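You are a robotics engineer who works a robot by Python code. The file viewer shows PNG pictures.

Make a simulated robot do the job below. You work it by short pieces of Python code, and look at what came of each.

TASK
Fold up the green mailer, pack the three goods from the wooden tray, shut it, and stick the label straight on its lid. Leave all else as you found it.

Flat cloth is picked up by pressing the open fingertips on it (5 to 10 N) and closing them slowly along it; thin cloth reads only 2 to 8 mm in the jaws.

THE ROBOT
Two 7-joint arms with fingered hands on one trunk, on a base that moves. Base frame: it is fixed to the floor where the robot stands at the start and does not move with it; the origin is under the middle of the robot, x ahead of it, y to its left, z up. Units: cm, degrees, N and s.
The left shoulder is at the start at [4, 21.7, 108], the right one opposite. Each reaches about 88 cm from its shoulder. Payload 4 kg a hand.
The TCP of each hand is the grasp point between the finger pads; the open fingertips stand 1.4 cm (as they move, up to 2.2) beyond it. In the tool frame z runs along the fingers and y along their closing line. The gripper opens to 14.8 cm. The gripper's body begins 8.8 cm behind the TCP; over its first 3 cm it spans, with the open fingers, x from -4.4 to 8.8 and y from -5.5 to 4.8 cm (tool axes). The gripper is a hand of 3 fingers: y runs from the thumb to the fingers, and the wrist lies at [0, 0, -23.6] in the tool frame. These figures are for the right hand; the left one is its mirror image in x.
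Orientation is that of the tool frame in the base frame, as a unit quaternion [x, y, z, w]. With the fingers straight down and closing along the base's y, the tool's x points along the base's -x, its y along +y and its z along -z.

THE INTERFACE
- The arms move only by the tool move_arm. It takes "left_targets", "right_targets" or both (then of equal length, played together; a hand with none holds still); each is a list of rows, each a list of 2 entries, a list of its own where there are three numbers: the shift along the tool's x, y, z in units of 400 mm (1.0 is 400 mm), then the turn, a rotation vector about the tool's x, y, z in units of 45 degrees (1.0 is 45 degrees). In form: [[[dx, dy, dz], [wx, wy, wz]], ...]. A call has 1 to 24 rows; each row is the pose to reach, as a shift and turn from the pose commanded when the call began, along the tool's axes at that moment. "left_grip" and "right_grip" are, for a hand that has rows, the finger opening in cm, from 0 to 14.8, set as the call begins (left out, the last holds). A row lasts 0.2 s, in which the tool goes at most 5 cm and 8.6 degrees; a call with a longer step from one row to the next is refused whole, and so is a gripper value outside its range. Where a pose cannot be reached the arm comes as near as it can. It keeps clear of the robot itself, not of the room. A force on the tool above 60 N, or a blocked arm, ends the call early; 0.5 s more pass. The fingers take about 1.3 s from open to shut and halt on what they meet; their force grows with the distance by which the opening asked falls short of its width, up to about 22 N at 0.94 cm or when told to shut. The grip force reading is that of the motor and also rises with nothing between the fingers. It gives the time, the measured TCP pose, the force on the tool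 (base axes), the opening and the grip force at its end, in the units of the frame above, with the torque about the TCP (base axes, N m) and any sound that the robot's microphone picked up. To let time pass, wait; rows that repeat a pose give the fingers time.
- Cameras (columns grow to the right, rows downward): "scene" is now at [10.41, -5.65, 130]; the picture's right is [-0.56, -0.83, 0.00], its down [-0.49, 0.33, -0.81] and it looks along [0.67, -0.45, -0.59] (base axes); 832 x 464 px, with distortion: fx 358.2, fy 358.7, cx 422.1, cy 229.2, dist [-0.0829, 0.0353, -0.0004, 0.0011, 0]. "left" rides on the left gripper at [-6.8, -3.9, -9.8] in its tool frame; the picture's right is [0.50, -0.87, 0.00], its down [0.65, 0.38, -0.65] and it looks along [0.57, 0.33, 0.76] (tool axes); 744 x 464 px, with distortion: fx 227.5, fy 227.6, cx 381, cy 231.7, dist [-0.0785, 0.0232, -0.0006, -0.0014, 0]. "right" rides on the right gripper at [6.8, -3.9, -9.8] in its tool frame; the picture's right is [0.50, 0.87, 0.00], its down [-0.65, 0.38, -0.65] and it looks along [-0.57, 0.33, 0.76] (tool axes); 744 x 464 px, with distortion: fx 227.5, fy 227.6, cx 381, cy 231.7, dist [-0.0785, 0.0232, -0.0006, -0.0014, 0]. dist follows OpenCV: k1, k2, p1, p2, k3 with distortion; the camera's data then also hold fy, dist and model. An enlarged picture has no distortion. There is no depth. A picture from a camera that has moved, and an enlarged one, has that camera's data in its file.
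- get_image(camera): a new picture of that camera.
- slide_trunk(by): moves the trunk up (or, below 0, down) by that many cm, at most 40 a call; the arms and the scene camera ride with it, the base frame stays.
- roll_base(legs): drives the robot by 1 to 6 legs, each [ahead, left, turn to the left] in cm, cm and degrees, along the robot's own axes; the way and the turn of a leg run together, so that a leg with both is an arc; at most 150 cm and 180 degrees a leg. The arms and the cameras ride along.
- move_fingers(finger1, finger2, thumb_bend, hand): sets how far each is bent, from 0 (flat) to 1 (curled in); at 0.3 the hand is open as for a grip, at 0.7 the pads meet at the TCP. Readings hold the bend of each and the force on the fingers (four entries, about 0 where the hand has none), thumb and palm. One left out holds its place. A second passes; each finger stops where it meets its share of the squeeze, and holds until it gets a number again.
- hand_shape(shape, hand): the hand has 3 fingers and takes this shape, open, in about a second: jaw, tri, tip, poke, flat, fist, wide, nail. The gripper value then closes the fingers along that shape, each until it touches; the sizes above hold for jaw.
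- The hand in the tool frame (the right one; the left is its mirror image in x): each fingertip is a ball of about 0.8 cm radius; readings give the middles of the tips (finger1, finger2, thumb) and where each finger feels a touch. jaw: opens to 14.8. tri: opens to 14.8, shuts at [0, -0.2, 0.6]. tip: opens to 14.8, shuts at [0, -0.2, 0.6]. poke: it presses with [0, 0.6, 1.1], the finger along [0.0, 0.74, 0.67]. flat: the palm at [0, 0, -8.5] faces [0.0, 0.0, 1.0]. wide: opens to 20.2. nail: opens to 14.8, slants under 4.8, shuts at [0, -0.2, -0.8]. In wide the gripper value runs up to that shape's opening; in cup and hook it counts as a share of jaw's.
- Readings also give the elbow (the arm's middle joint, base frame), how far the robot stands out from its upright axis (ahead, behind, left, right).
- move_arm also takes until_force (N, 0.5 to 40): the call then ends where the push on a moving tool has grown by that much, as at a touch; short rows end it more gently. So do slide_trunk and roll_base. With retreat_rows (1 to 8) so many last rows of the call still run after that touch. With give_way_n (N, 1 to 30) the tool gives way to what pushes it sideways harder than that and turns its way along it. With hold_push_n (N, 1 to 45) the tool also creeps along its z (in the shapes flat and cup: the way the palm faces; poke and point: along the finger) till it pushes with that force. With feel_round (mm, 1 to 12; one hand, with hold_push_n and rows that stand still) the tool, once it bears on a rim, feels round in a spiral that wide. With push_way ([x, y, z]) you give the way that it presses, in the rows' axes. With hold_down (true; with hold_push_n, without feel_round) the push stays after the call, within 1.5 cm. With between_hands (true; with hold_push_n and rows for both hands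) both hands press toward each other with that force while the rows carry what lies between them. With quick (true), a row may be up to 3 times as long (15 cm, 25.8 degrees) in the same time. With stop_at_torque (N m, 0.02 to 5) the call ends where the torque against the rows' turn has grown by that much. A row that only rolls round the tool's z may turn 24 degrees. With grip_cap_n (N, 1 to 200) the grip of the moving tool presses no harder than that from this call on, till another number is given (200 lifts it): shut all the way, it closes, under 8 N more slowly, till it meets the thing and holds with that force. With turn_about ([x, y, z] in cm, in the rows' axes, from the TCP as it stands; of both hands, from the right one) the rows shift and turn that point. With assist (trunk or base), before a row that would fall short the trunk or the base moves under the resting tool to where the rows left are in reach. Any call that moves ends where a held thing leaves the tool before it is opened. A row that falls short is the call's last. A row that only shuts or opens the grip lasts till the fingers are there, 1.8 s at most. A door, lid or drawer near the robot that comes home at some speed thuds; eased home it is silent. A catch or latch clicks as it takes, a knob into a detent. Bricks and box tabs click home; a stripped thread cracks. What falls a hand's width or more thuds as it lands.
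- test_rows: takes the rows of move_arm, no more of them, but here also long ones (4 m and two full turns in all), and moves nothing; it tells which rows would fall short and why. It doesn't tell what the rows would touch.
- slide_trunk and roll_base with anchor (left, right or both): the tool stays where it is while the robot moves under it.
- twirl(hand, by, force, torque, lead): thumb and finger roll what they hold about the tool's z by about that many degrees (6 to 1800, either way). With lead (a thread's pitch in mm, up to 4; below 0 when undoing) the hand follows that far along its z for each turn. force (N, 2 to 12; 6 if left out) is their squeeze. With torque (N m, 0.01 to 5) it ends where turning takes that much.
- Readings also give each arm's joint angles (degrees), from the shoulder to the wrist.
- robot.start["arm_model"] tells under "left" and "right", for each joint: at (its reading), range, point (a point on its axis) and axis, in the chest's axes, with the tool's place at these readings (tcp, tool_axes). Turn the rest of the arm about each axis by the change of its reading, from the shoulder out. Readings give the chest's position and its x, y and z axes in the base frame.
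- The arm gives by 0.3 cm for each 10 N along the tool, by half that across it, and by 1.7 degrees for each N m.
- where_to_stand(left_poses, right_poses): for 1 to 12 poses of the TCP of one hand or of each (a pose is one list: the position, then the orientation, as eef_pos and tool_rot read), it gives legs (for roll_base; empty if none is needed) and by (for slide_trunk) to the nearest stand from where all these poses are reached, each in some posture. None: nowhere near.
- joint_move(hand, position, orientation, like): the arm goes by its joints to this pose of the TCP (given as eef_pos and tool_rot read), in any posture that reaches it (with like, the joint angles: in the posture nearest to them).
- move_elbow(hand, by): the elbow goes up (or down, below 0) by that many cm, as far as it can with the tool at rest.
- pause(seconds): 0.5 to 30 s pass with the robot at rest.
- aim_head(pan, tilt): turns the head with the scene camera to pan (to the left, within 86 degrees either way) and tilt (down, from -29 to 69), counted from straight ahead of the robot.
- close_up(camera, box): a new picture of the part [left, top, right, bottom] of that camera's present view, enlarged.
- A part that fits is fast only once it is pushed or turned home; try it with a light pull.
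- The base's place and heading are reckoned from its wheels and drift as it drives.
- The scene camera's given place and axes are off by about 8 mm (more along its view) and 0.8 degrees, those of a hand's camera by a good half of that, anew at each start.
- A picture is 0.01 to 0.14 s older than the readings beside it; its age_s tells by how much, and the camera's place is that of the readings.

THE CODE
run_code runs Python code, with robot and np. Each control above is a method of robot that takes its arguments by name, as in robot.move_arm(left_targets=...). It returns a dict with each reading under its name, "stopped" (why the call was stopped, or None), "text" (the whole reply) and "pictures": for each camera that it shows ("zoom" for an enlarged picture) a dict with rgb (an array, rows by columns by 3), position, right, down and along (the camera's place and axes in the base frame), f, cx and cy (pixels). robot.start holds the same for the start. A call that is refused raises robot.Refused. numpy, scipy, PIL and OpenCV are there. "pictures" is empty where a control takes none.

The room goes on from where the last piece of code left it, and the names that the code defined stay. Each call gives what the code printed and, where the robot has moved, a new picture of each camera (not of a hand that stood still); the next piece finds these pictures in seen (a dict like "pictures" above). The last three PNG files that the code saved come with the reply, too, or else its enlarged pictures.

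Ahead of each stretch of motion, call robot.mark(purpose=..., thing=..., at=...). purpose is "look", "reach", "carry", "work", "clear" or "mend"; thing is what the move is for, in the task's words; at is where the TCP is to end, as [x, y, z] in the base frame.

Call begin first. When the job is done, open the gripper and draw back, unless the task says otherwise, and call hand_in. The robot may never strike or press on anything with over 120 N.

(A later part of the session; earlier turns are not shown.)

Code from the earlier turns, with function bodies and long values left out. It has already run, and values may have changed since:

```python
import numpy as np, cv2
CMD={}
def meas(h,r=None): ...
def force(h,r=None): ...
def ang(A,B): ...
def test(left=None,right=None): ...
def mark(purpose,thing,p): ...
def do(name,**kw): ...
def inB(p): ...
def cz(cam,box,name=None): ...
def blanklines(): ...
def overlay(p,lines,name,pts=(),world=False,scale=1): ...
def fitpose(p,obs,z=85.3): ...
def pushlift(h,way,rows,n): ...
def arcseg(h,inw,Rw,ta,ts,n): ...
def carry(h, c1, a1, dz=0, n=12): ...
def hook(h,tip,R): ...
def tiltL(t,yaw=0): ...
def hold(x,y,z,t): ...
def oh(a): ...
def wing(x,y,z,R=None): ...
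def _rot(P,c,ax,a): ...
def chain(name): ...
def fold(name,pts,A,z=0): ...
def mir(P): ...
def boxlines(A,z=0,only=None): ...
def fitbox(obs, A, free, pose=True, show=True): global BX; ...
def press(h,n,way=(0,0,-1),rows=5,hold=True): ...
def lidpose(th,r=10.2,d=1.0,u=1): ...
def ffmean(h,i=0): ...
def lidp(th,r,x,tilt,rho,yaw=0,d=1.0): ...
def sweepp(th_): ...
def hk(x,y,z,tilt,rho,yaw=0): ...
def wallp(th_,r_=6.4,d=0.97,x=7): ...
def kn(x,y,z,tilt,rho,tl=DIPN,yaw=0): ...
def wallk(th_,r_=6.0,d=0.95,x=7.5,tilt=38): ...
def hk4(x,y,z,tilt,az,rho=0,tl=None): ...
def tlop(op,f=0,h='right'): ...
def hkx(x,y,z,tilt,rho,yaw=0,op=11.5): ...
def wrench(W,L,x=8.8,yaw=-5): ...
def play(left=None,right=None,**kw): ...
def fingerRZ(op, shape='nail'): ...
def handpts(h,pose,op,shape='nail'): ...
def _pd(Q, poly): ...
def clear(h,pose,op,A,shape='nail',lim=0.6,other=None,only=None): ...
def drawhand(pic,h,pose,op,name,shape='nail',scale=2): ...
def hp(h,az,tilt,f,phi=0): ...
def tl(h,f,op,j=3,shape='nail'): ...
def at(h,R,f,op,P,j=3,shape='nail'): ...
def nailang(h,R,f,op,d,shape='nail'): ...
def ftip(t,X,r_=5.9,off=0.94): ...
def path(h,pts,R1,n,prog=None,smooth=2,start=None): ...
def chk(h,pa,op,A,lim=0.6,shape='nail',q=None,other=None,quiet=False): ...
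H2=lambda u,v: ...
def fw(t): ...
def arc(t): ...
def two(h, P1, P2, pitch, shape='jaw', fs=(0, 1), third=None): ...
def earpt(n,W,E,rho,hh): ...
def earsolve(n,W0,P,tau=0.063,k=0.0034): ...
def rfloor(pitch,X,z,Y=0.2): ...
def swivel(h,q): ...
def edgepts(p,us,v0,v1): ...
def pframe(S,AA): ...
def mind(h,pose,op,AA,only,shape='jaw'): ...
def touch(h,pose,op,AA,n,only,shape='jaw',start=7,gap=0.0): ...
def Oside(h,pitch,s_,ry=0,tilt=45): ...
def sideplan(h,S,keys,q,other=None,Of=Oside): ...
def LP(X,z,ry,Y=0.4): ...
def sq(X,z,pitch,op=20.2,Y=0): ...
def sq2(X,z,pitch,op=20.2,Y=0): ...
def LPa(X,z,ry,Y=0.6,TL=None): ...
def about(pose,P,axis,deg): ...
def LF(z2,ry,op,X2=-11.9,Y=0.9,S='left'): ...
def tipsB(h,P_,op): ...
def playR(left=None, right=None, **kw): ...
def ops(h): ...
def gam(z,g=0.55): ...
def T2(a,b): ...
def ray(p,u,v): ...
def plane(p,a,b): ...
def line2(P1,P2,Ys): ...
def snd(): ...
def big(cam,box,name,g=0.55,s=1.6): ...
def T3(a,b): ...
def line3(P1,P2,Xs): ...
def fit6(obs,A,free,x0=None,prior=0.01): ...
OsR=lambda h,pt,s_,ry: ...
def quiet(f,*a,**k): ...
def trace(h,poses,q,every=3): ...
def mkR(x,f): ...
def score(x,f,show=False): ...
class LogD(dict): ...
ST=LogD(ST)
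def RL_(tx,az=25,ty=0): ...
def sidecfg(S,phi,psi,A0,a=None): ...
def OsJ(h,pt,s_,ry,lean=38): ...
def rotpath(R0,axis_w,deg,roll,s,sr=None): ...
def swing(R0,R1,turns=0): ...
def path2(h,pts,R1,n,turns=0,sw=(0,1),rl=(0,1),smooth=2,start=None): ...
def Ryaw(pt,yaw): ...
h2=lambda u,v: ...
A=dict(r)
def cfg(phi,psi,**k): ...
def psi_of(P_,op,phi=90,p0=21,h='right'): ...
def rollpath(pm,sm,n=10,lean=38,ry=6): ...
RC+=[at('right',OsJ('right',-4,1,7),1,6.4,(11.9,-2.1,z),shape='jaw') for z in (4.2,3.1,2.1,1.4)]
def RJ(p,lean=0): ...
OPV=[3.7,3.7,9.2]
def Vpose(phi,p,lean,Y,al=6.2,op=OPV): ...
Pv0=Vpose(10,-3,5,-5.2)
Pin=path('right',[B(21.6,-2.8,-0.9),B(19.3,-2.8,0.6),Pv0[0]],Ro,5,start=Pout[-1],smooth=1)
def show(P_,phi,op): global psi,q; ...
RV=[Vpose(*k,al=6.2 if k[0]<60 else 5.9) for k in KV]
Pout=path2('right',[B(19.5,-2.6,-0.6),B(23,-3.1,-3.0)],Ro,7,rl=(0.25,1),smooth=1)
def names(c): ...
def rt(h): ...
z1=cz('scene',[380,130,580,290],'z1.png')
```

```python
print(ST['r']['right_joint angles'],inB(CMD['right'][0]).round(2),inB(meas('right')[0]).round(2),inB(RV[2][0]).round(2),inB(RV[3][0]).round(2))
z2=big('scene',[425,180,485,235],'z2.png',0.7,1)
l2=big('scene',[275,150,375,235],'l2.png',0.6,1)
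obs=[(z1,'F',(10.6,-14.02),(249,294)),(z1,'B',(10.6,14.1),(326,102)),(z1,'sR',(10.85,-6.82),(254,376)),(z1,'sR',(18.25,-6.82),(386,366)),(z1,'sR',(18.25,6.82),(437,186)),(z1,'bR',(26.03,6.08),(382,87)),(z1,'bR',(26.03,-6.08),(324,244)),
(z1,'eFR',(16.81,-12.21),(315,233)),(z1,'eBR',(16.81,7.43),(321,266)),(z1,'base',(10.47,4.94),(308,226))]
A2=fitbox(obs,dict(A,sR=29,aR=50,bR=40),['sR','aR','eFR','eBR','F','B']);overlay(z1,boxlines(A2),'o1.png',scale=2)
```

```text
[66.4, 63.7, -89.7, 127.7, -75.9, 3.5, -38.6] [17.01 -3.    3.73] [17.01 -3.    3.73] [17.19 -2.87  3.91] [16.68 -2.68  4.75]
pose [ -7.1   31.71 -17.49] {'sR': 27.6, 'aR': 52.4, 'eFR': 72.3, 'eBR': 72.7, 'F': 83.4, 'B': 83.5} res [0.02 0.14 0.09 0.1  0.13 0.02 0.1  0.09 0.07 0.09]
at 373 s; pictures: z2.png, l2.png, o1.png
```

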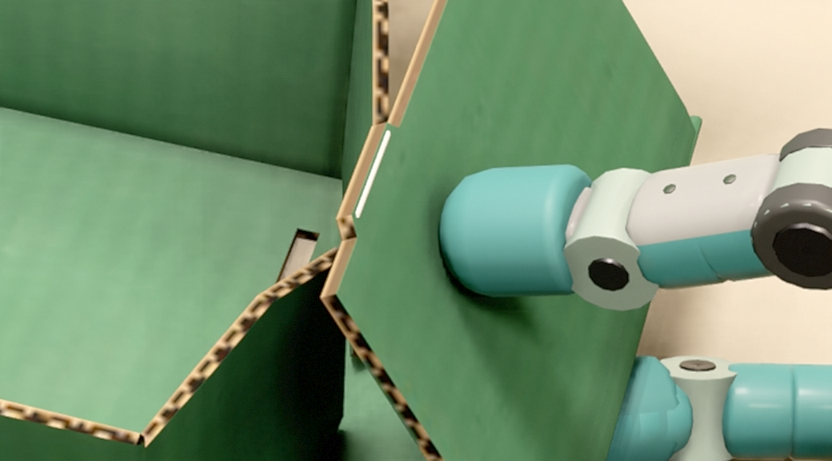

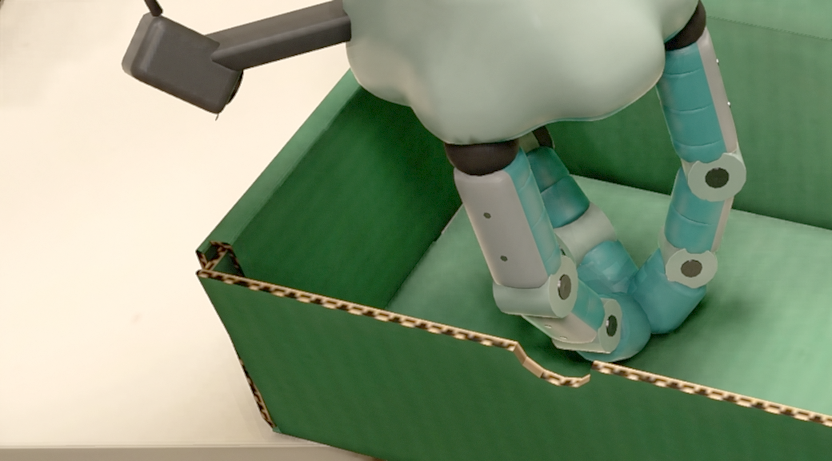

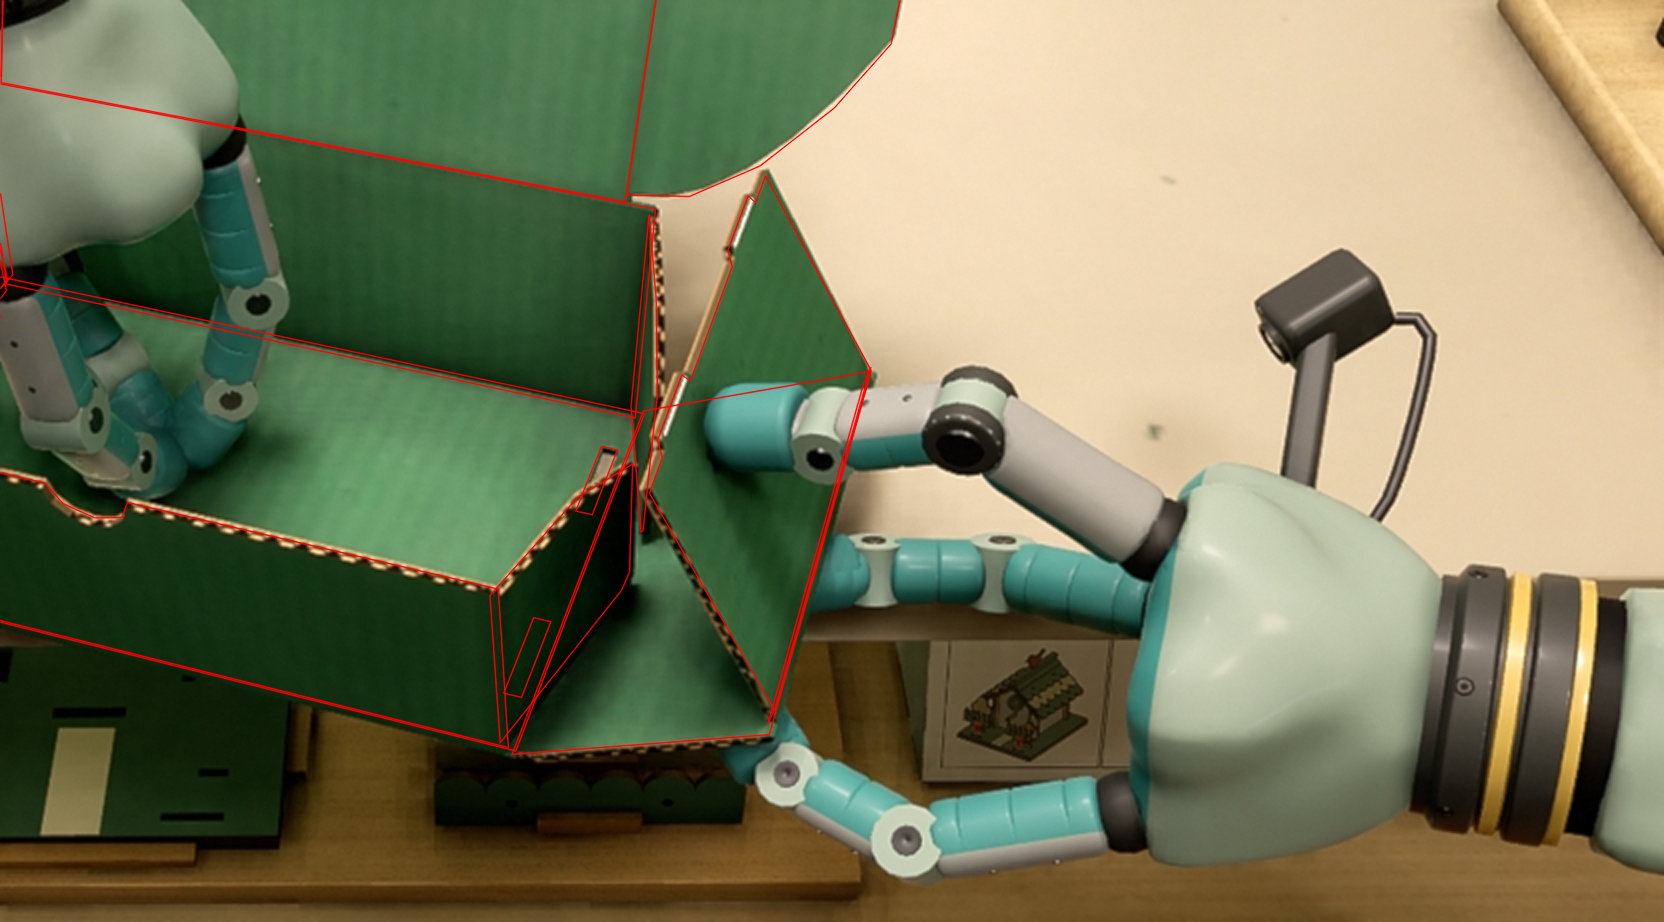

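```python
A.update({k:A2[k] for k in ('F','B')})
def cfgV(phi,psi,e=None):
    a=0.55*psi if psi<150 else psi-70
    d_=cfg(phi,psi);d_.update(aR=a,bR=psi-a)
    if e: d_.update(eFR=e,eBR=e)
    return d_
def psi_ear(phi,e):
    for ps in np.arange(60,160,0.5):
        AA=cfgV(phi,ps,e);o,d,n=pframe('R',AA)
        E_=fold('eFR',[(11.8,-13.73,-0.17),(14.3,-13.56,-0.17)],AA)
        if ((E_-o)@n).max()>-0.175: return ps
def Vsolve(phi,psi,lean,Y,e=None,al=6.2,push=0):
    AA=cfgV(phi,psi,e);o,d,n=pframe('R',AA)
    for p in np.arange(0,110,0.25):
        P_=Vpose(phi,p,lean,Y,al);T=tipsB('right',P_,OPV)
        if (T[2]-o)@n<0.175+0.8-push: return P_,p,(T[2]-o)@d
for phi,e in [(24,72),(28,77),(35,87),(43,98),(52,110)]:
    ps=psi_ear(phi,e);print(phi,e,ps,phi+ps,Vsolve(phi,ps,5,-5.2,e,push=0.3)[1:])
print(A2['aR'],A2['bR'],Vsolve(27.6,A2['aR']+A2['bR'],5,-5.2)[1:],np.degrees(np.arcsin(-meas('right')[1][2,2])))
```

```text
24 72 123.0 147.0 (np.float64(34.75), np.float64(5.517070750648113))
28 77 122.5 150.5 (np.float64(38.5), np.float64(5.5070024916592955))
35 87 122.0 157.0 (np.float64(45.0), np.float64(5.479106393285844))
43 98 120.5 163.5 (np.float64(51.75), np.float64(5.429550337544958))
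52 110 117.5 169.5 (np.float64(58.25), np.float64(5.344220478324546))
52.4 40 (np.float64(9.25), np.float64(4.727152932951559)) 12.401674157671984
at 373 s; pictures: none, as the robot has not moved
```

```python
o,d,n=pframe('R',A2);print((np.array(rt('right'))[2]-o)@n)
KD=[(25,19,5,-5.2),(23.5,27,5,-5.2),(24,34.5,5,-5.2),(28,38.5,5,-5.2),(35,45,5,-5.2),(43,51.5,5,-5.1),(52,57,5,-5.0)]
RD=[Vpose(*k) for k in KD]
KE=[(59,56,9,-4.5),(67,57,15,-3.9),(76,60,22,-3.2),(84,65,28,-2.6),(90,72,33,-2.2)]
RE=[Vpose(*k,al=6.0) for k in KE]+[Vpose(90,80,38,-2.1,al=5.2)]
q=np.array(ST['r']['right_joint angles']);psi=92
_cfg=cfg;cfg=cfgV
for k,P_ in zip(KD+KE+[(90,)],RD+RE): show(P_,k[0],OPV)
cfg=_cfg
print(test(right=RD+RE+RC[-4::3])[:300])
```

```text
0.7303905856584948
Traceback (most recent call last):
  File "code240", line 4, in cfgV
    d_=cfg(phi,psi);d_.update(aR=a,bR=psi-a)
  File "code240", line 4, in cfgV
    d_=cfg(phi,psi);d_.update(aR=a,bR=psi-a)
  File "code240", line 4, in cfgV
    d_=cfg(phi,psi);d_.update(aR=a,bR=psi-a)
RecursionError: maximum recursion depth exceeded
at 373 s; pictures: none, as the robot has not moved
```

```python
cfg=_cfg
def cfgV(phi,psi,e=None):
    a=0.55*psi if psi<150 else psi-70
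    d_=_cfg(phi,psi);d_.update(aR=a,bR=psi-a)
    if e: d_.update(eFR=e,eBR=e)
    return d_
KD=[(25,20,5,-5.2),(23.5,28,5,-5.2),(24,36,5,-5.2),(28,41,5,-5.2),(35,47.5,5,-5.2),(43,54,5,-5.1),(52,58.5,5,-5.0)]
RD=[Vpose(*k) for k in KD]
q=np.array(ST['r']['right_joint angles']);psi=92
cfg=cfgV
for k,P_ in zip(KD+KE+[(90,)],RD+RE): show(P_,k[0],OPV)
print(test(right=RD+RE+RC[-4::3])[:300])
```

```text
25 109 al 5.0 [[17.3, -0.6, 1.7], [16.9, -5.2, 1.5], [14.8, -2.9, 7.9]] [64, 63, -82, 129, -107, 17, -13] 0.01 {'f1>sR': (0.15, 'tip'), 'f2>sR': (0.11, 'tip'), 'f1>aR': (0.37, 'tip'), 'f2>aR': (0.51, 'dist'), 'f3>bR': (0.07, 'tip')}
23.5 119 al 5.3 [[17.3, -0.6, 1.6], [17.0, -5.2, 1.4], [14.0, -2.9, 7.4]] [69, 61, -82, 130, -115, 30, -7] 0.0 {'f1>sR': (0.08, 'tip'), 'f2>sR': (0.11, 'tip'), 'f1>aR': (0.24, 'dist'), 'f2>aR': (0.42, 'dist'), 'f1>bR': (0.87, 'dist'), 'f3>bR': (0.0, 'tip')}
24 128 al 5.5 [[17.3, -0.6, 1.7], [17.0, -5.2, 1.4], [13.2, -2.9, 7.0]] [75, 58, -84, 131, -119, 42, -5] 0.0 {'f1>sR': (0.03, 'tip'), 'f2>sR': (0.11, 'tip'), 'f1>aR': (0.11, 'dist'), 'f2>aR': (0.34, 'dist'), 'f1>bR': (0.75, 'dist'), 'f3>bR': (0.09, 'tip')}
28 128 al 5.5 [[17.1, -0.6, 2.1], [16.8, -5.2, 1.9], [12.6, -2.9, 7.1]] [80, 56, -85, 131, -119, 50, -5] 0.0 {'f3>eFR': (0.03, 'tip'), 'f1>sR': (0.02, 'tip'), 'f2>sR': (0.11, 'tip'), 'f1>aR': (0.1, 'dist'), 'f2>aR': (0.33, 'dist'), 'f1>bR': (0.74, 'dist'), 'f3>bR': (-0.0, 'tip')}
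35 128 al 5.5 [[16.8, -0.6, 2.9], [16.6, -5.2, 2.6], [11.7, -2.9, 7.3]] [85, 52, -86, 130, -119, 59, -5] 0.0 {'f3>eFR': (-0.31, 'tip'), 'f1>sR': (0.03, 'tip'), 'f2>sR': (0.12, 'tip'), 'f1>aR': (0.11, 'dist'), 'f2>aR': (0.34, 'dist'), 'f1>bR': (0.75, 'dist'), 'f3>bR': (0.06, 'tip')}
43 126 al 5.4 [[16.4, -0.5, 3.7], [16.2, -5.1, 3.4], [10.8, -2.8, 7.5]] [91, 47, -88, 128, -118, 67, -5] 0.0 {'f3>eFR': (-0.16, 'tip'), 'f1>sR': (0.05, 'tip'), 'f2>sR': (0.12, 'tip'), 'f1>aR': (0.14, 'dist'), 'f2>aR': (0.35, 'dist'), 'f1>bR': (0.77, 'dist'), 'f3>bR': (0.03, 'tip')}
52 121 al 5.3 [[15.8, -0.4, 4.5], [15.6, -5.0, 4.1], [9.9, -2.7, 7.8]] [95, 43, -90, 126, -116, 72, -6] 0.0 {'f1>sR': (0.09, 'tip'), 'f2>sR': (0.13, 'tip'), 'f1>aR': (0.22, 'dist'), 'f2>aR': (0.39, 'dist'), 'f1>bR': (0.85, 'dist'), 'f3>bR': (0.03, 'tip')}
59 111 al 5.0 [[15.3, 0.0, 5.1], [14.9, -4.5, 4.5], [9.5, -2.2, 8.6]] [94, 44, -89, 128, -123, 71, 0] 0.0 {'f1>sR': (0.18, 'tip'), 'f2>sR': (0.15, 'tip'), 'f1>aR': (0.31, 'tip'), 'f2>aR': (0.59, 'dist'), 'f3>bR': (0.06, 'tip')}
67 100 al 4.8 [[14.9, 0.5, 6.1], [14.2, -3.9, 5.1], [8.9, -1.7, 9.2]] [96, 41, -90, 131, -132, 76, 6] 0.0 {'f1>sR': (0.37, 'tip'), 'f2>sR': (0.16, 'tip'), 'f1>aR': (0.37, 'tip'), 'f2>aR': (0.68, 'dist'), 'f3>bR': (0.05, 'tip')}
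76 89 al 4.6 [[14.3, 1.1, 7.0], [13.4, -3.2, 5.5], [8.0, -1.1, 9.6]] [100, 36, -94, 132, -140, 84, 12] 0.0 {'f1>sR': (0.7, 'tip'), 'f2>sR': (0.18, 'tip'), 'f1>aR': (0.71, 'tip'), 'f2>aR': (0.72, 'tip'), 'f3>bR': (0.01, 'tip')}
84 83 al 4.6 [[13.5, 1.5, 7.8], [12.6, -2.6, 5.8], [7.0, -0.6, 9.7]] [105, 29, -98, 131, -145, 91, 14] 0.0 {'f2>sR': (0.2, 'tip'), 'f2>aR': (0.72, 'tip'), 'f3>bR': (0.05, 'tip')}
90 82 al 4.6 [[12.8, 1.6, 8.4], [12.0, -2.2, 6.0], [6.0, -0.3, 9.3]] [109, 22, -102, 128, -146, 98, 14] 0.0 {'f2>sR': (0.21, 'tip'), 'f2>aR': (0.73, 'tip'), 'f3>bR': (0.03, 'tip')}
90 100 al 4.6 [[12.5, 1.5, 8.0], [12.0, -2.1, 5.2], [5.6, -0.3, 7.8]] [112, 14, -107, 126, -147, 104, 13] 0.0 {'f1>sR': (0.85, 'tip'), 'f2>sR': (0.21, 'tip'), 'f1>aR': (0.87, 'tip'), 'f3>bR': (0.05, 'tip')}
every row is in reach
right fingertips at the last pose, as now bent (base frame): [[53.1, -61.1, 90.3], [49.6, -60.1, 87.5], [52.8, -54.3, 89.6]]
at 373 s; pictures: scene, right
```

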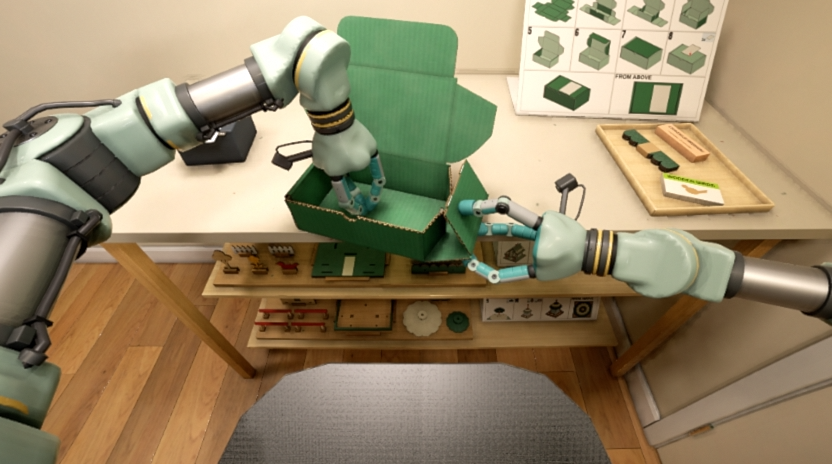

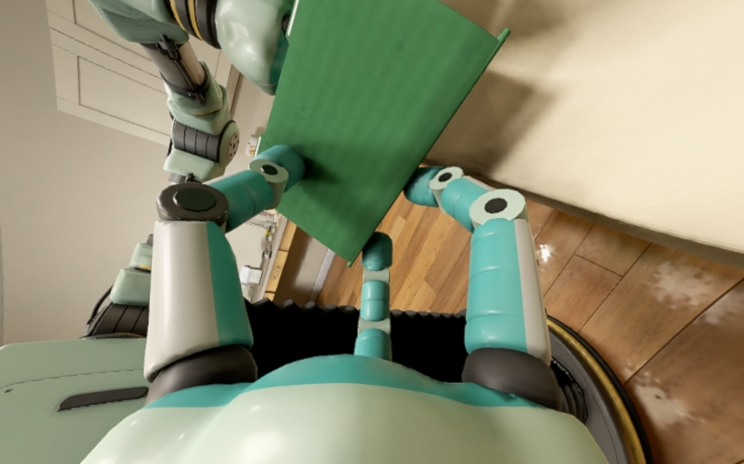

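```python
do('pause',seconds=0.5)
print(force('right'),force('left'),ST['r']['right_finger forces'],ST['r']['right_bend'],rt('right'),ST['r']['right_fingertips'])
```

```text
[ 1.71  0.02 -3.6 ] [-4.59 -0.62 22.  ] [1.4, 2.1, 0.0, 0.1, 0.9, 0.0] [0.59, 0.59, 0.47] [[17.06, -0.72, 2.1], [16.63, -5.3, 1.86], [15.42, -3.01, 8.49]] [[2.27, 1.57, 0.55], [-2.33, 1.71, 0.65], [-0.04, -5.03, 0.6]]
at 374 s; pictures: scene
```

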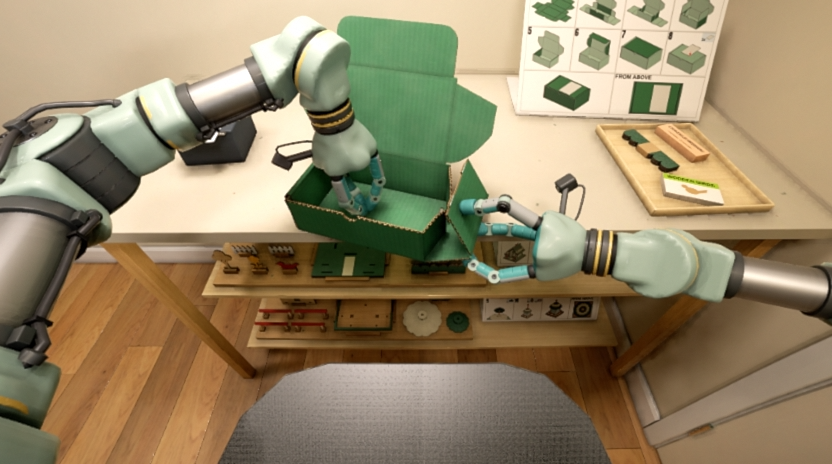

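```python
mark('work','right side wall of the green mailer',RD[-1][0])
playR(right=RD[:3])
print(ST['r']['stopped'],force('right'),force('left'),ST['r']['right_finger forces'],ST['r']['right_bend'],rt('right'))
z1=cz('scene',[380,130,580,290],'z1.png')
```

```text
!! ['stopped in row 3 (right hand): the held thing left the tool; the commanded pose is now the measured one']
stopped in row 3 (right hand): the held thing left the tool; the commanded pose is now the measured one [ 1.21 -0.93  0.1 ] [-5.89 -0.59 20.3 ] [0.8, 0.8, 0.1, 0.1, 1.4, 0.1] [0.6, 0.6, 0.46] [[17.1, -0.77, 1.8], [16.82, -5.23, 1.59], [14.22, -3.03, 7.69]]
at 375 s; pictures: scene, right, z1.png
```

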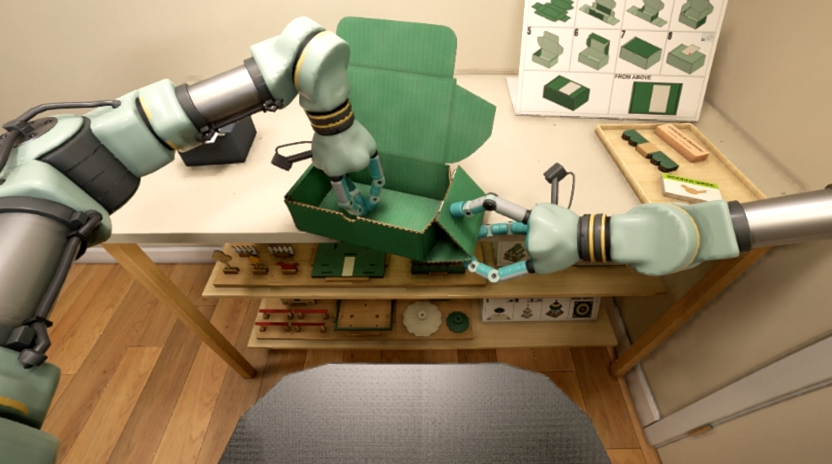

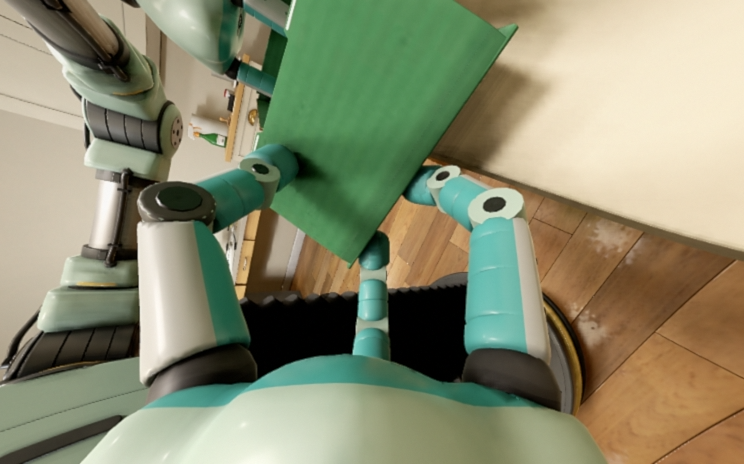

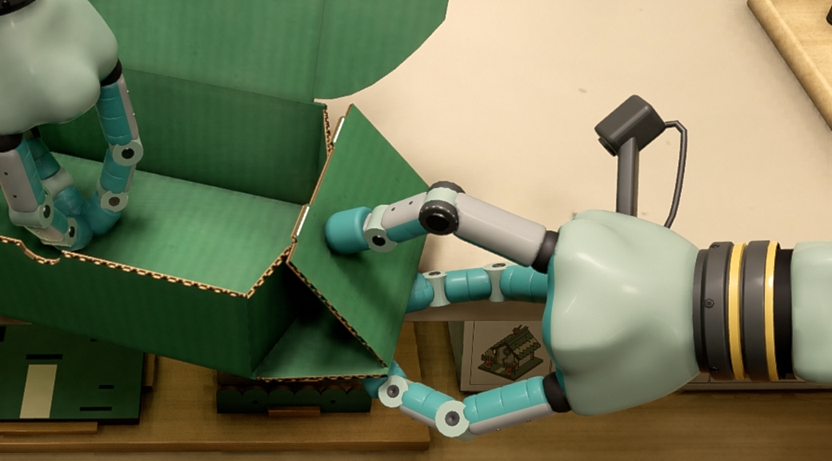

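```python
playR(right=RD[1:3]+RD[2:3])
print(ST['r']['stopped'],force('right'),force('left'),ST['r']['right_finger forces'],ST['r']['right_bend'],rt('right'))
z1=cz('scene',[380,130,580,290],'z1.png')
```

```text
!! ['stopped in row 2 (right hand): the held thing left the tool; the commanded pose is now the measured one']
!! ['stopped in row 2 (right hand): the held thing left the tool; the commanded pose is now the measured one']
stopped in row 2 (right hand): the held thing left the tool; the commanded pose is now the measured one [ 0.6  -0.06  0.6 ] [-3.32 -0.05 22.4 ] [0.8, 0.7, 0.0, 0.1, 1.3, 0.0] [0.6, 0.6, 0.46] [[17.35, -0.8, 1.64], [17.07, -5.26, 1.39], [13.52, -3.08, 7.16]]
at 379 s; pictures: scene, right, z1.png
```

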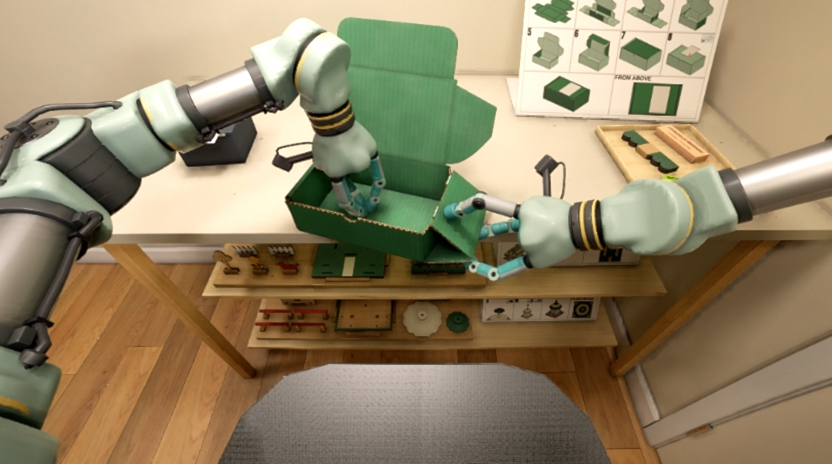

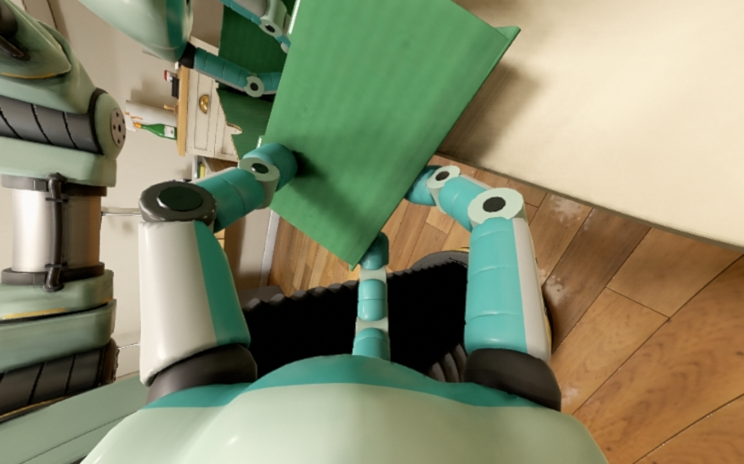

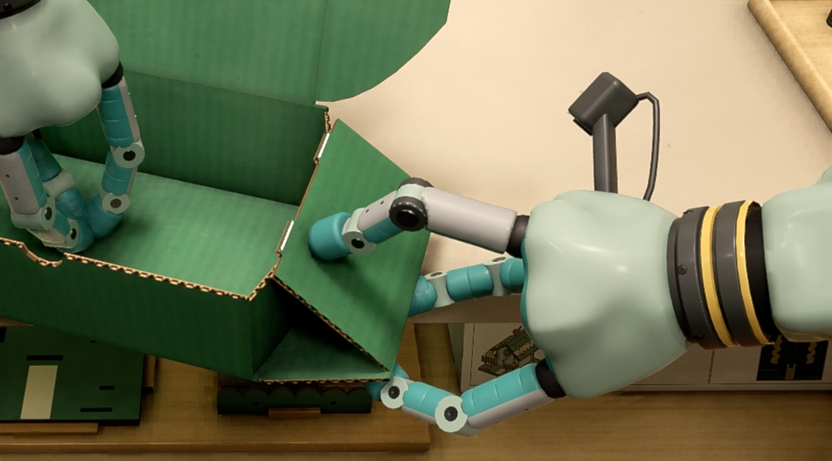

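```python
z2=big('scene',[432,150,482,215],'z2.png',0.7,1)
obs=[(z1,'F',(10.6,-14.02),(250,299)),(z1,'B',(10.6,14.1),(326,107)),(z1,'sR',(10.85,-6.82),(254,380)),(z1,'sR',(18.25,-6.82),(388,378)),(z1,'bR',(26.03,6.08),(336,122)),(z1,'bR',(26.03,-6.08),(275,277)),(z1,'bR',(18.85,-6.4),(388,368)),(z1,'F',(1.1,-14.02),(68,255))]
A2=fitbox(obs,dict(A2,sR=24,aR=65,bR=55),['sR','aR','F','B']);overlay(z2,boxlines(A2),'o1.png',scale=2)
o,d,n=pframe('R',A2);print(A2['aR']+A2['bR'],(np.array(rt('right'))[2]-o)@n,(np.array(rt('right'))[2]-o)@d)
for nm,s in (('eFR',-1),('eBR',1)):
    E_=fold(nm,[(11.8,s*13.73,-0.17),(14.3,s*13.56,-0.17),(14.3,s*13.56,-0.35)],A2);print(E_.round(2).tolist(),((E_-o)@n).round(2),((E_-o)@d).round(2))
print(np.degrees(np.arcsin(-meas('right')[1][2,2])))
```

```text
pose [ -7.14  31.49 -17.19] {'sR': 24.6, 'aR': 65.9, 'F': 84.7, 'B': 82.0} res [0.08 0.04 0.14 0.06 0.05 0.11 0.13 0.17]
120.9 0.6665436941964001 5.369017172474762
[[10.96, -6.17, 6.97], [11.72, -3.79, 7.02], [11.89, -3.84, 7.01]] [-0.92 -0.45 -0.35] [7.34 6.74 6.6 ]
[[10.95, 6.51, 6.99], [11.69, 4.12, 7.15], [11.87, 4.17, 7.14]] [-0.91 -0.35 -0.26] [7.36 6.84 6.69]
32.57007730092902
at 379 s; pictures: z2.png, o1.png
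```

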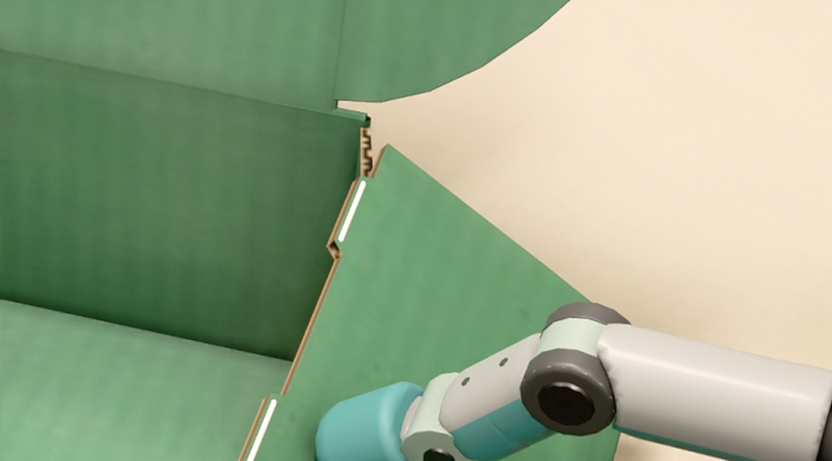

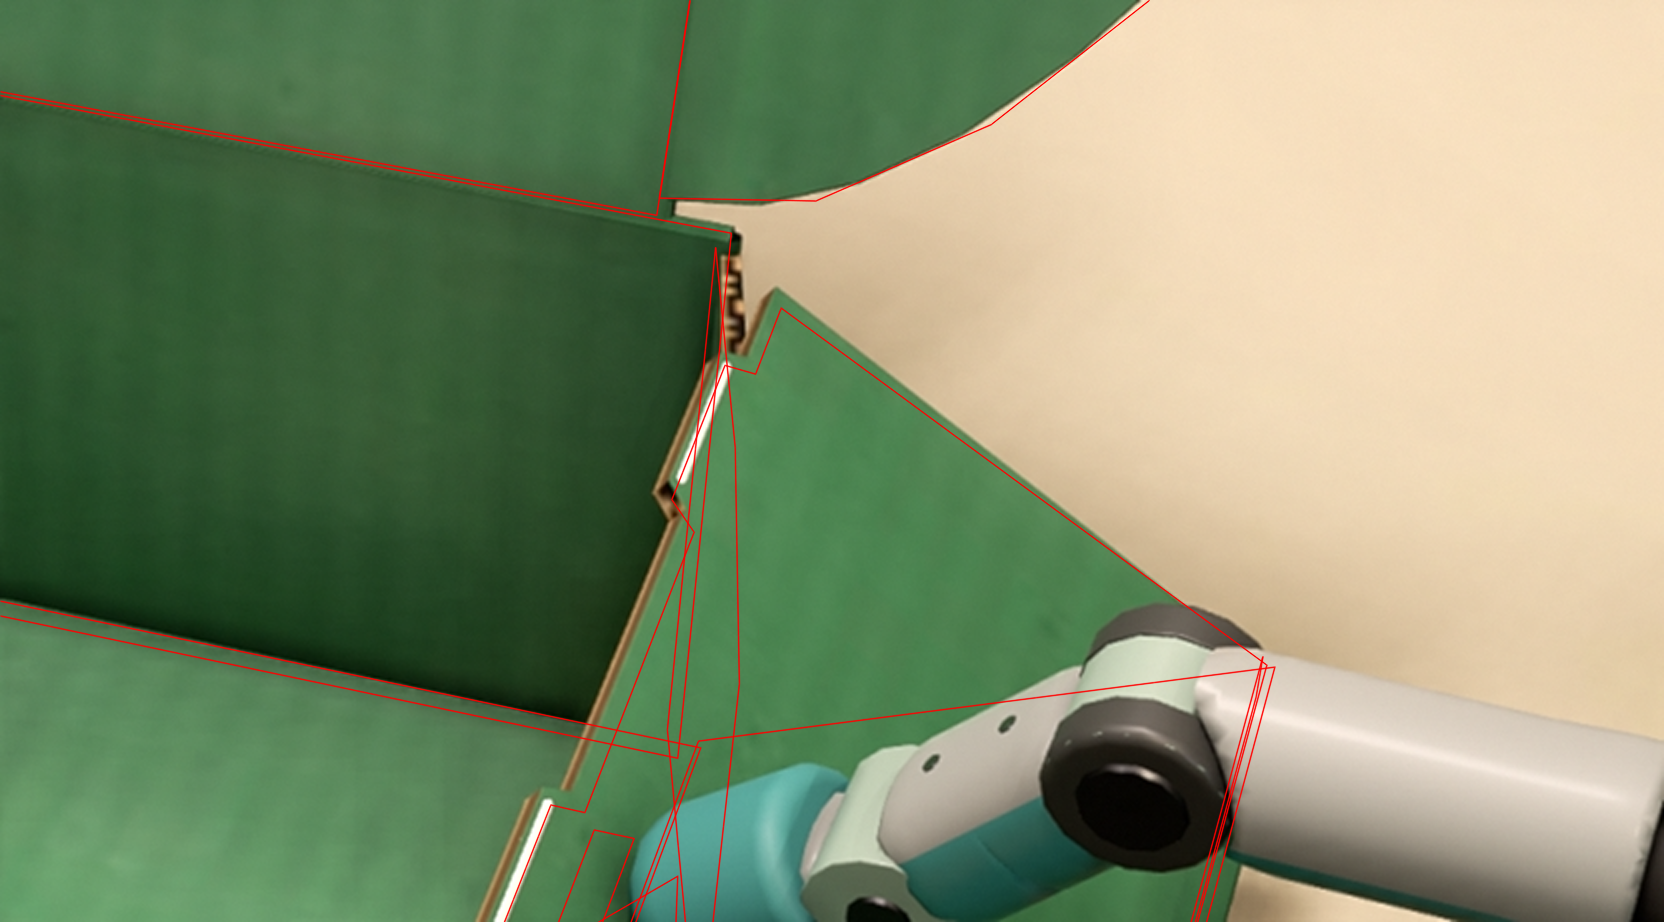

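```python
def playS(h,rows,tries=6,**kw):
    for k in range(tries):
        play(**{h:rows},**kw);s=ST['r']['stopped']
        if not(s and 'held thing left' in s): return
        P_=CMD[h];dist=lambda a,b:np.linalg.norm(a[0]-b[0])+ang(a[1],b[1])/8
        ds=[dist(P_,x) for x in rows];i=int(np.argmin(ds))
        if i<len(rows)-1 and dist(P_,rows[i+1])<=dist(rows[i],rows[i+1])+0.1: i+=1
        rows=rows[i:]
        if len(rows)==1 and ds[-1]<0.15: return
        kw={k_:v for k_,v in kw.items() if k_ not in('lg','rg')}
KD=[(24,37,5,-5.2),(28,42.5,5,-5.2),(35,49,5,-5.2),(43,55,5,-5.1),(52,59,5,-5.0)]
RD=[Vpose(*k) for k in KD]
playS('right',RD,until_force=9)
print(ST['r']['stopped'],force('right'),force('left'),ST['r']['right_finger forces'],ST['r']['right_bend'],rt('right'))
z1=cz('scene',[380,130,580,290],'z1.png')
```

```text
None [ 3.56 -1.48  1.5 ] [-2.96 -0.39 21.4 ] [2.6, 2.0, 0.0, 0.1, 5.8, 0.1] [0.59, 0.59, 0.47] [[15.79, -0.57, 4.58], [15.59, -5.2, 4.31], [9.67, -2.92, 8.15]]
at 381 s; pictures: scene, right, z1.png
```

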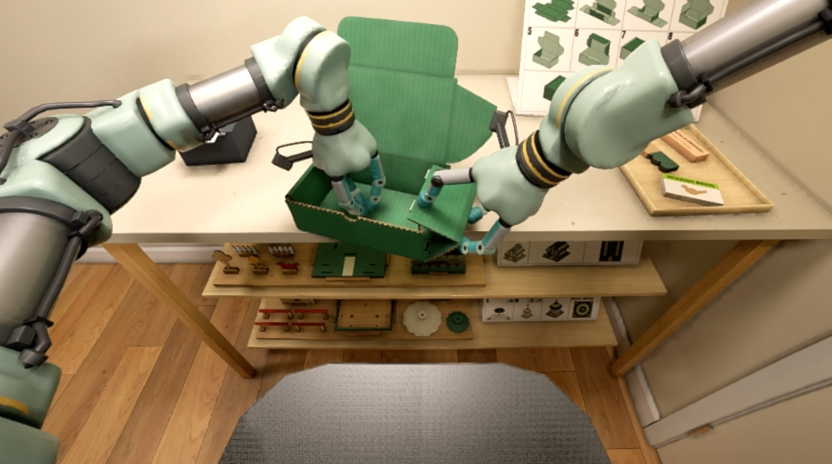

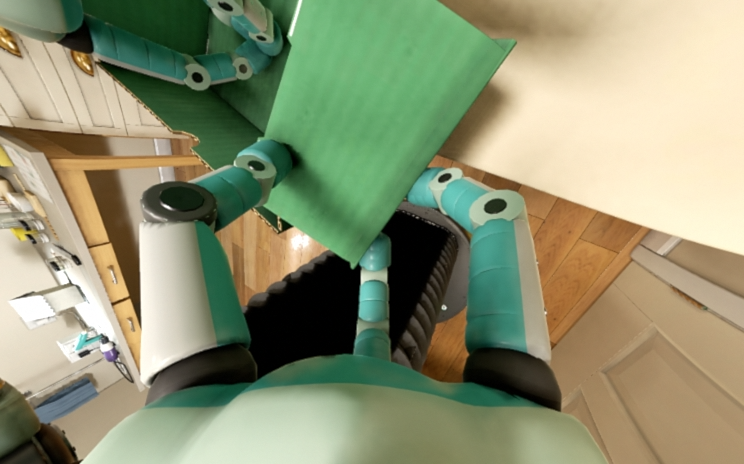

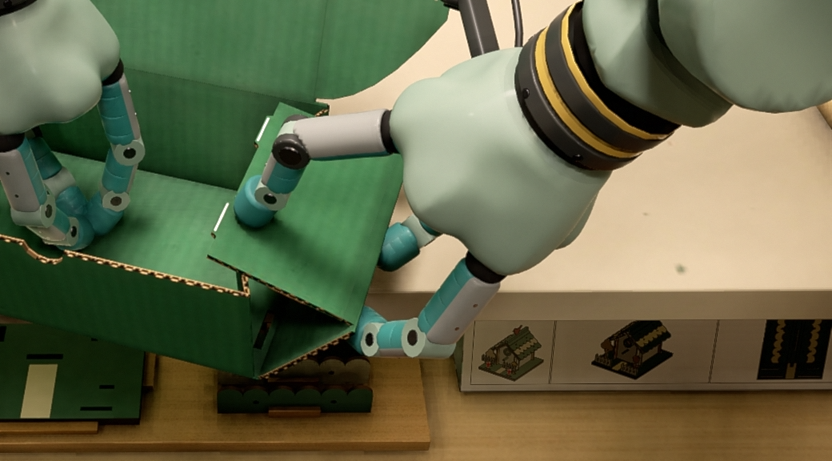

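```python
mark('work','right side wall of the green mailer',RE[4][0])
playS('right',RE[:5],until_force=10)
print(ST['r']['stopped'],force('right'),force('left'),ST['r']['right_finger forces'],ST['r']['right_bend'],rt('right'),ST['r']['right_joint angles'])
z1=cz('scene',[340,130,540,290],'z1.png')
l2=big('left',[250,230,510,420],'l2.png',0.5,1)
```

```text
!! ['stopped in row 6 (right hand): the held thing left the tool; the commanded pose is now the measured one']
None [ 0.79 -1.09  0.8 ] [-1.73 -0.22 21.8 ] [0.1, 0.6, 0.0, 0.0, 0.4, 0.0] [0.6, 0.6, 0.45] [[12.78, 1.72, 8.42], [12.08, -2.13, 6.22], [5.95, -0.17, 9.46]] [134.8, 8.8, -131.6, 128.7, 81.1, -58.7, -104.0]
at 385 s; pictures: scene, right, z1.png, l2.png
```

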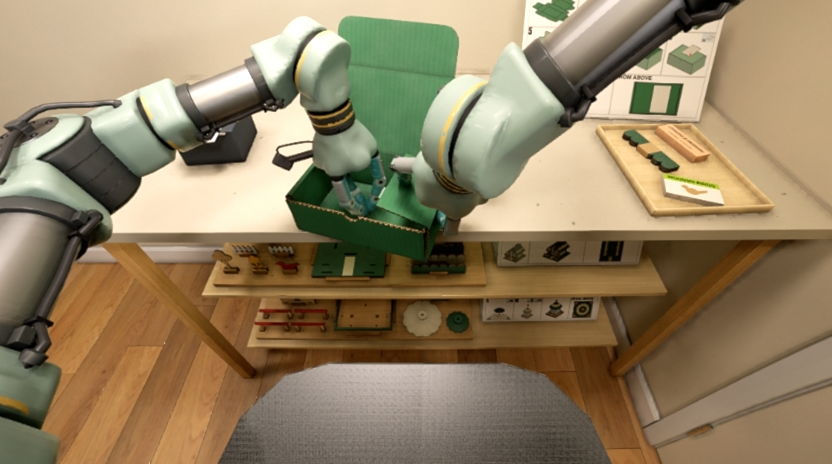

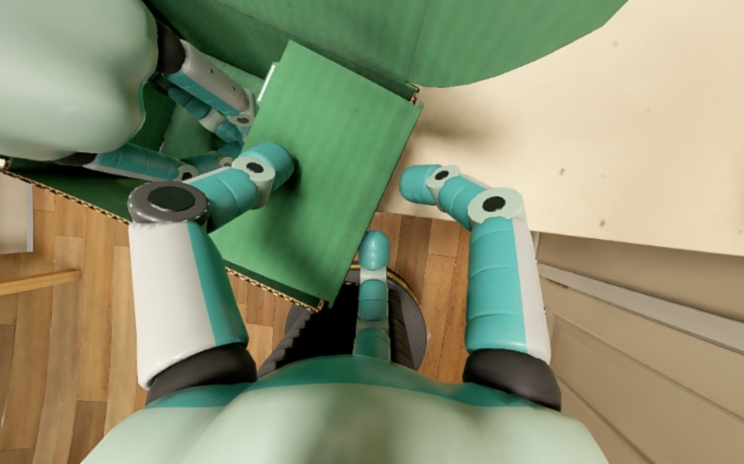

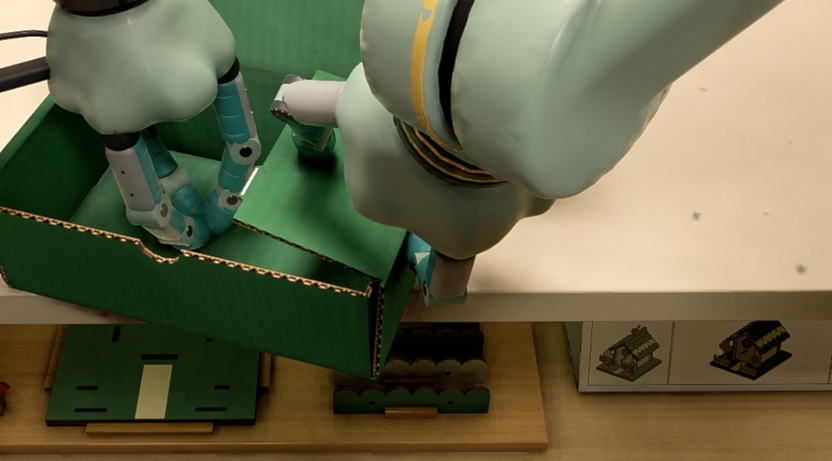

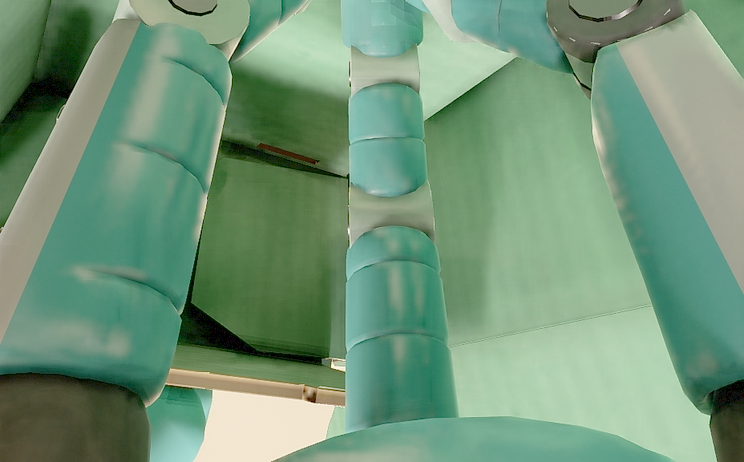

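```python
RF=[at('right',RJ(p,l),1,6.4,(11.85,-2.1,z),shape='jaw') for p,l,z in [(78,36,5.6),(83,38,4.6),(83,38,3.4),(83,38,2.3),(83,38,1.4)]]
q=np.array(ST['r']['right_joint angles']);psi=80
for P_ in RF: show(P_,90,6.4)
print(test(right=RF)[:200])
mark('work','right side wall of the green mailer',RF[-1][0])
playS('right',RF,rg=6.4)
print(ST['r']['stopped'],force('right'),force('left'),ST['r']['right_finger forces'],ST['r']['right_bend'],rt('right'),ST['r']['right_joint angles'])
z1=cz('scene',[340,130,540,290],'z1.png')
r1=big('right',[170,40,470,330],'r1.png',0.7,1)
l2=big('left',[250,230,510,420],'l2.png',0.5,1)
```

```text
90 87 al 4.0 [[12.7, 3.5, 9.6], [11.9, -2.1, 5.6], [6.4, 0.7, 8.8]] [136, 4, -133, 124, 88, -60, -110] 0.0 {'f2>sR': (0.06, 'tip'), 'f3>bR': (0.04, 'tip')}
90 105 al 4.0 [[12.4, 3.4, 8.8], [11.9, -2.1, 4.6], [6.2, 0.6, 7.4]] [136, -1, -134, 122, 91, -62, -110] 0.0 {'f2>sR': (0.06, 'tip'), 'f3>bR': (0.03, 'tip')}
90 120 al 4.2 [[12.4, 3.4, 7.6], [11.9, -2.1, 3.4], [6.2, 0.6, 6.2]] [134, -2, -134, 122, 89, -63, -108] 0.0 {'f1>sR': (0.63, 'tip'), 'f2>sR': (0.06, 'tip'), 'f1>aR': (0.64, 'tip'), 'f3>bR': (0.05, 'tip')}
90 131 al 4.6 [[12.4, 3.4, 6.5], [11.9, -2.1, 2.3], [6.2, 0.6, 5.1]] [133, -2, -135, 123, 87, -63, -106] 0.0 {'f1>sR': (0.58, 'tip'), 'f2>sR': (0.06, 'tip'), 'f1>aR': (0.72, 'tip'), 'f3>bR': (0.03, 'tip')}
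90 139 al 5.0 [[12.4, 3.4, 5.6], [11.9, -2.1, 1.4], [6.2, 0.6, 4.2]] [132, -3, -135, 123, 86, -64, -104] 0.0 {'f2>base': (0.9, 'tip'), 'f1>sR': (0.58, 'tip'), 'f2>sR': (0.06, 'tip'), 'f3>bR': (0.08, 'tip')}
every row is in reach
right fingertips at the last pose, as now bent (base frame): [[53.4, -60.9, 90.2], [49.9, -59.9, 87.5], [52.9, -53.8, 89.6]]
None [ 5.29 -1.36  3.7 ] [-1.91  1.   21.  ] [0.8, 4.9, 0.0, 0.0, 2.0, 0.0] [0.59, 0.61, 0.45] [[11.78, 2.49, 5.06], [11.75, -1.01, 2.44], [4.71, 0.73, 4.5]] [129.2, -1.1, -132.1, 122.8, 88.0, -69.7, -103.6]
at 386 s; pictures: scene, right, z1.png, r1.png, l2.png
```

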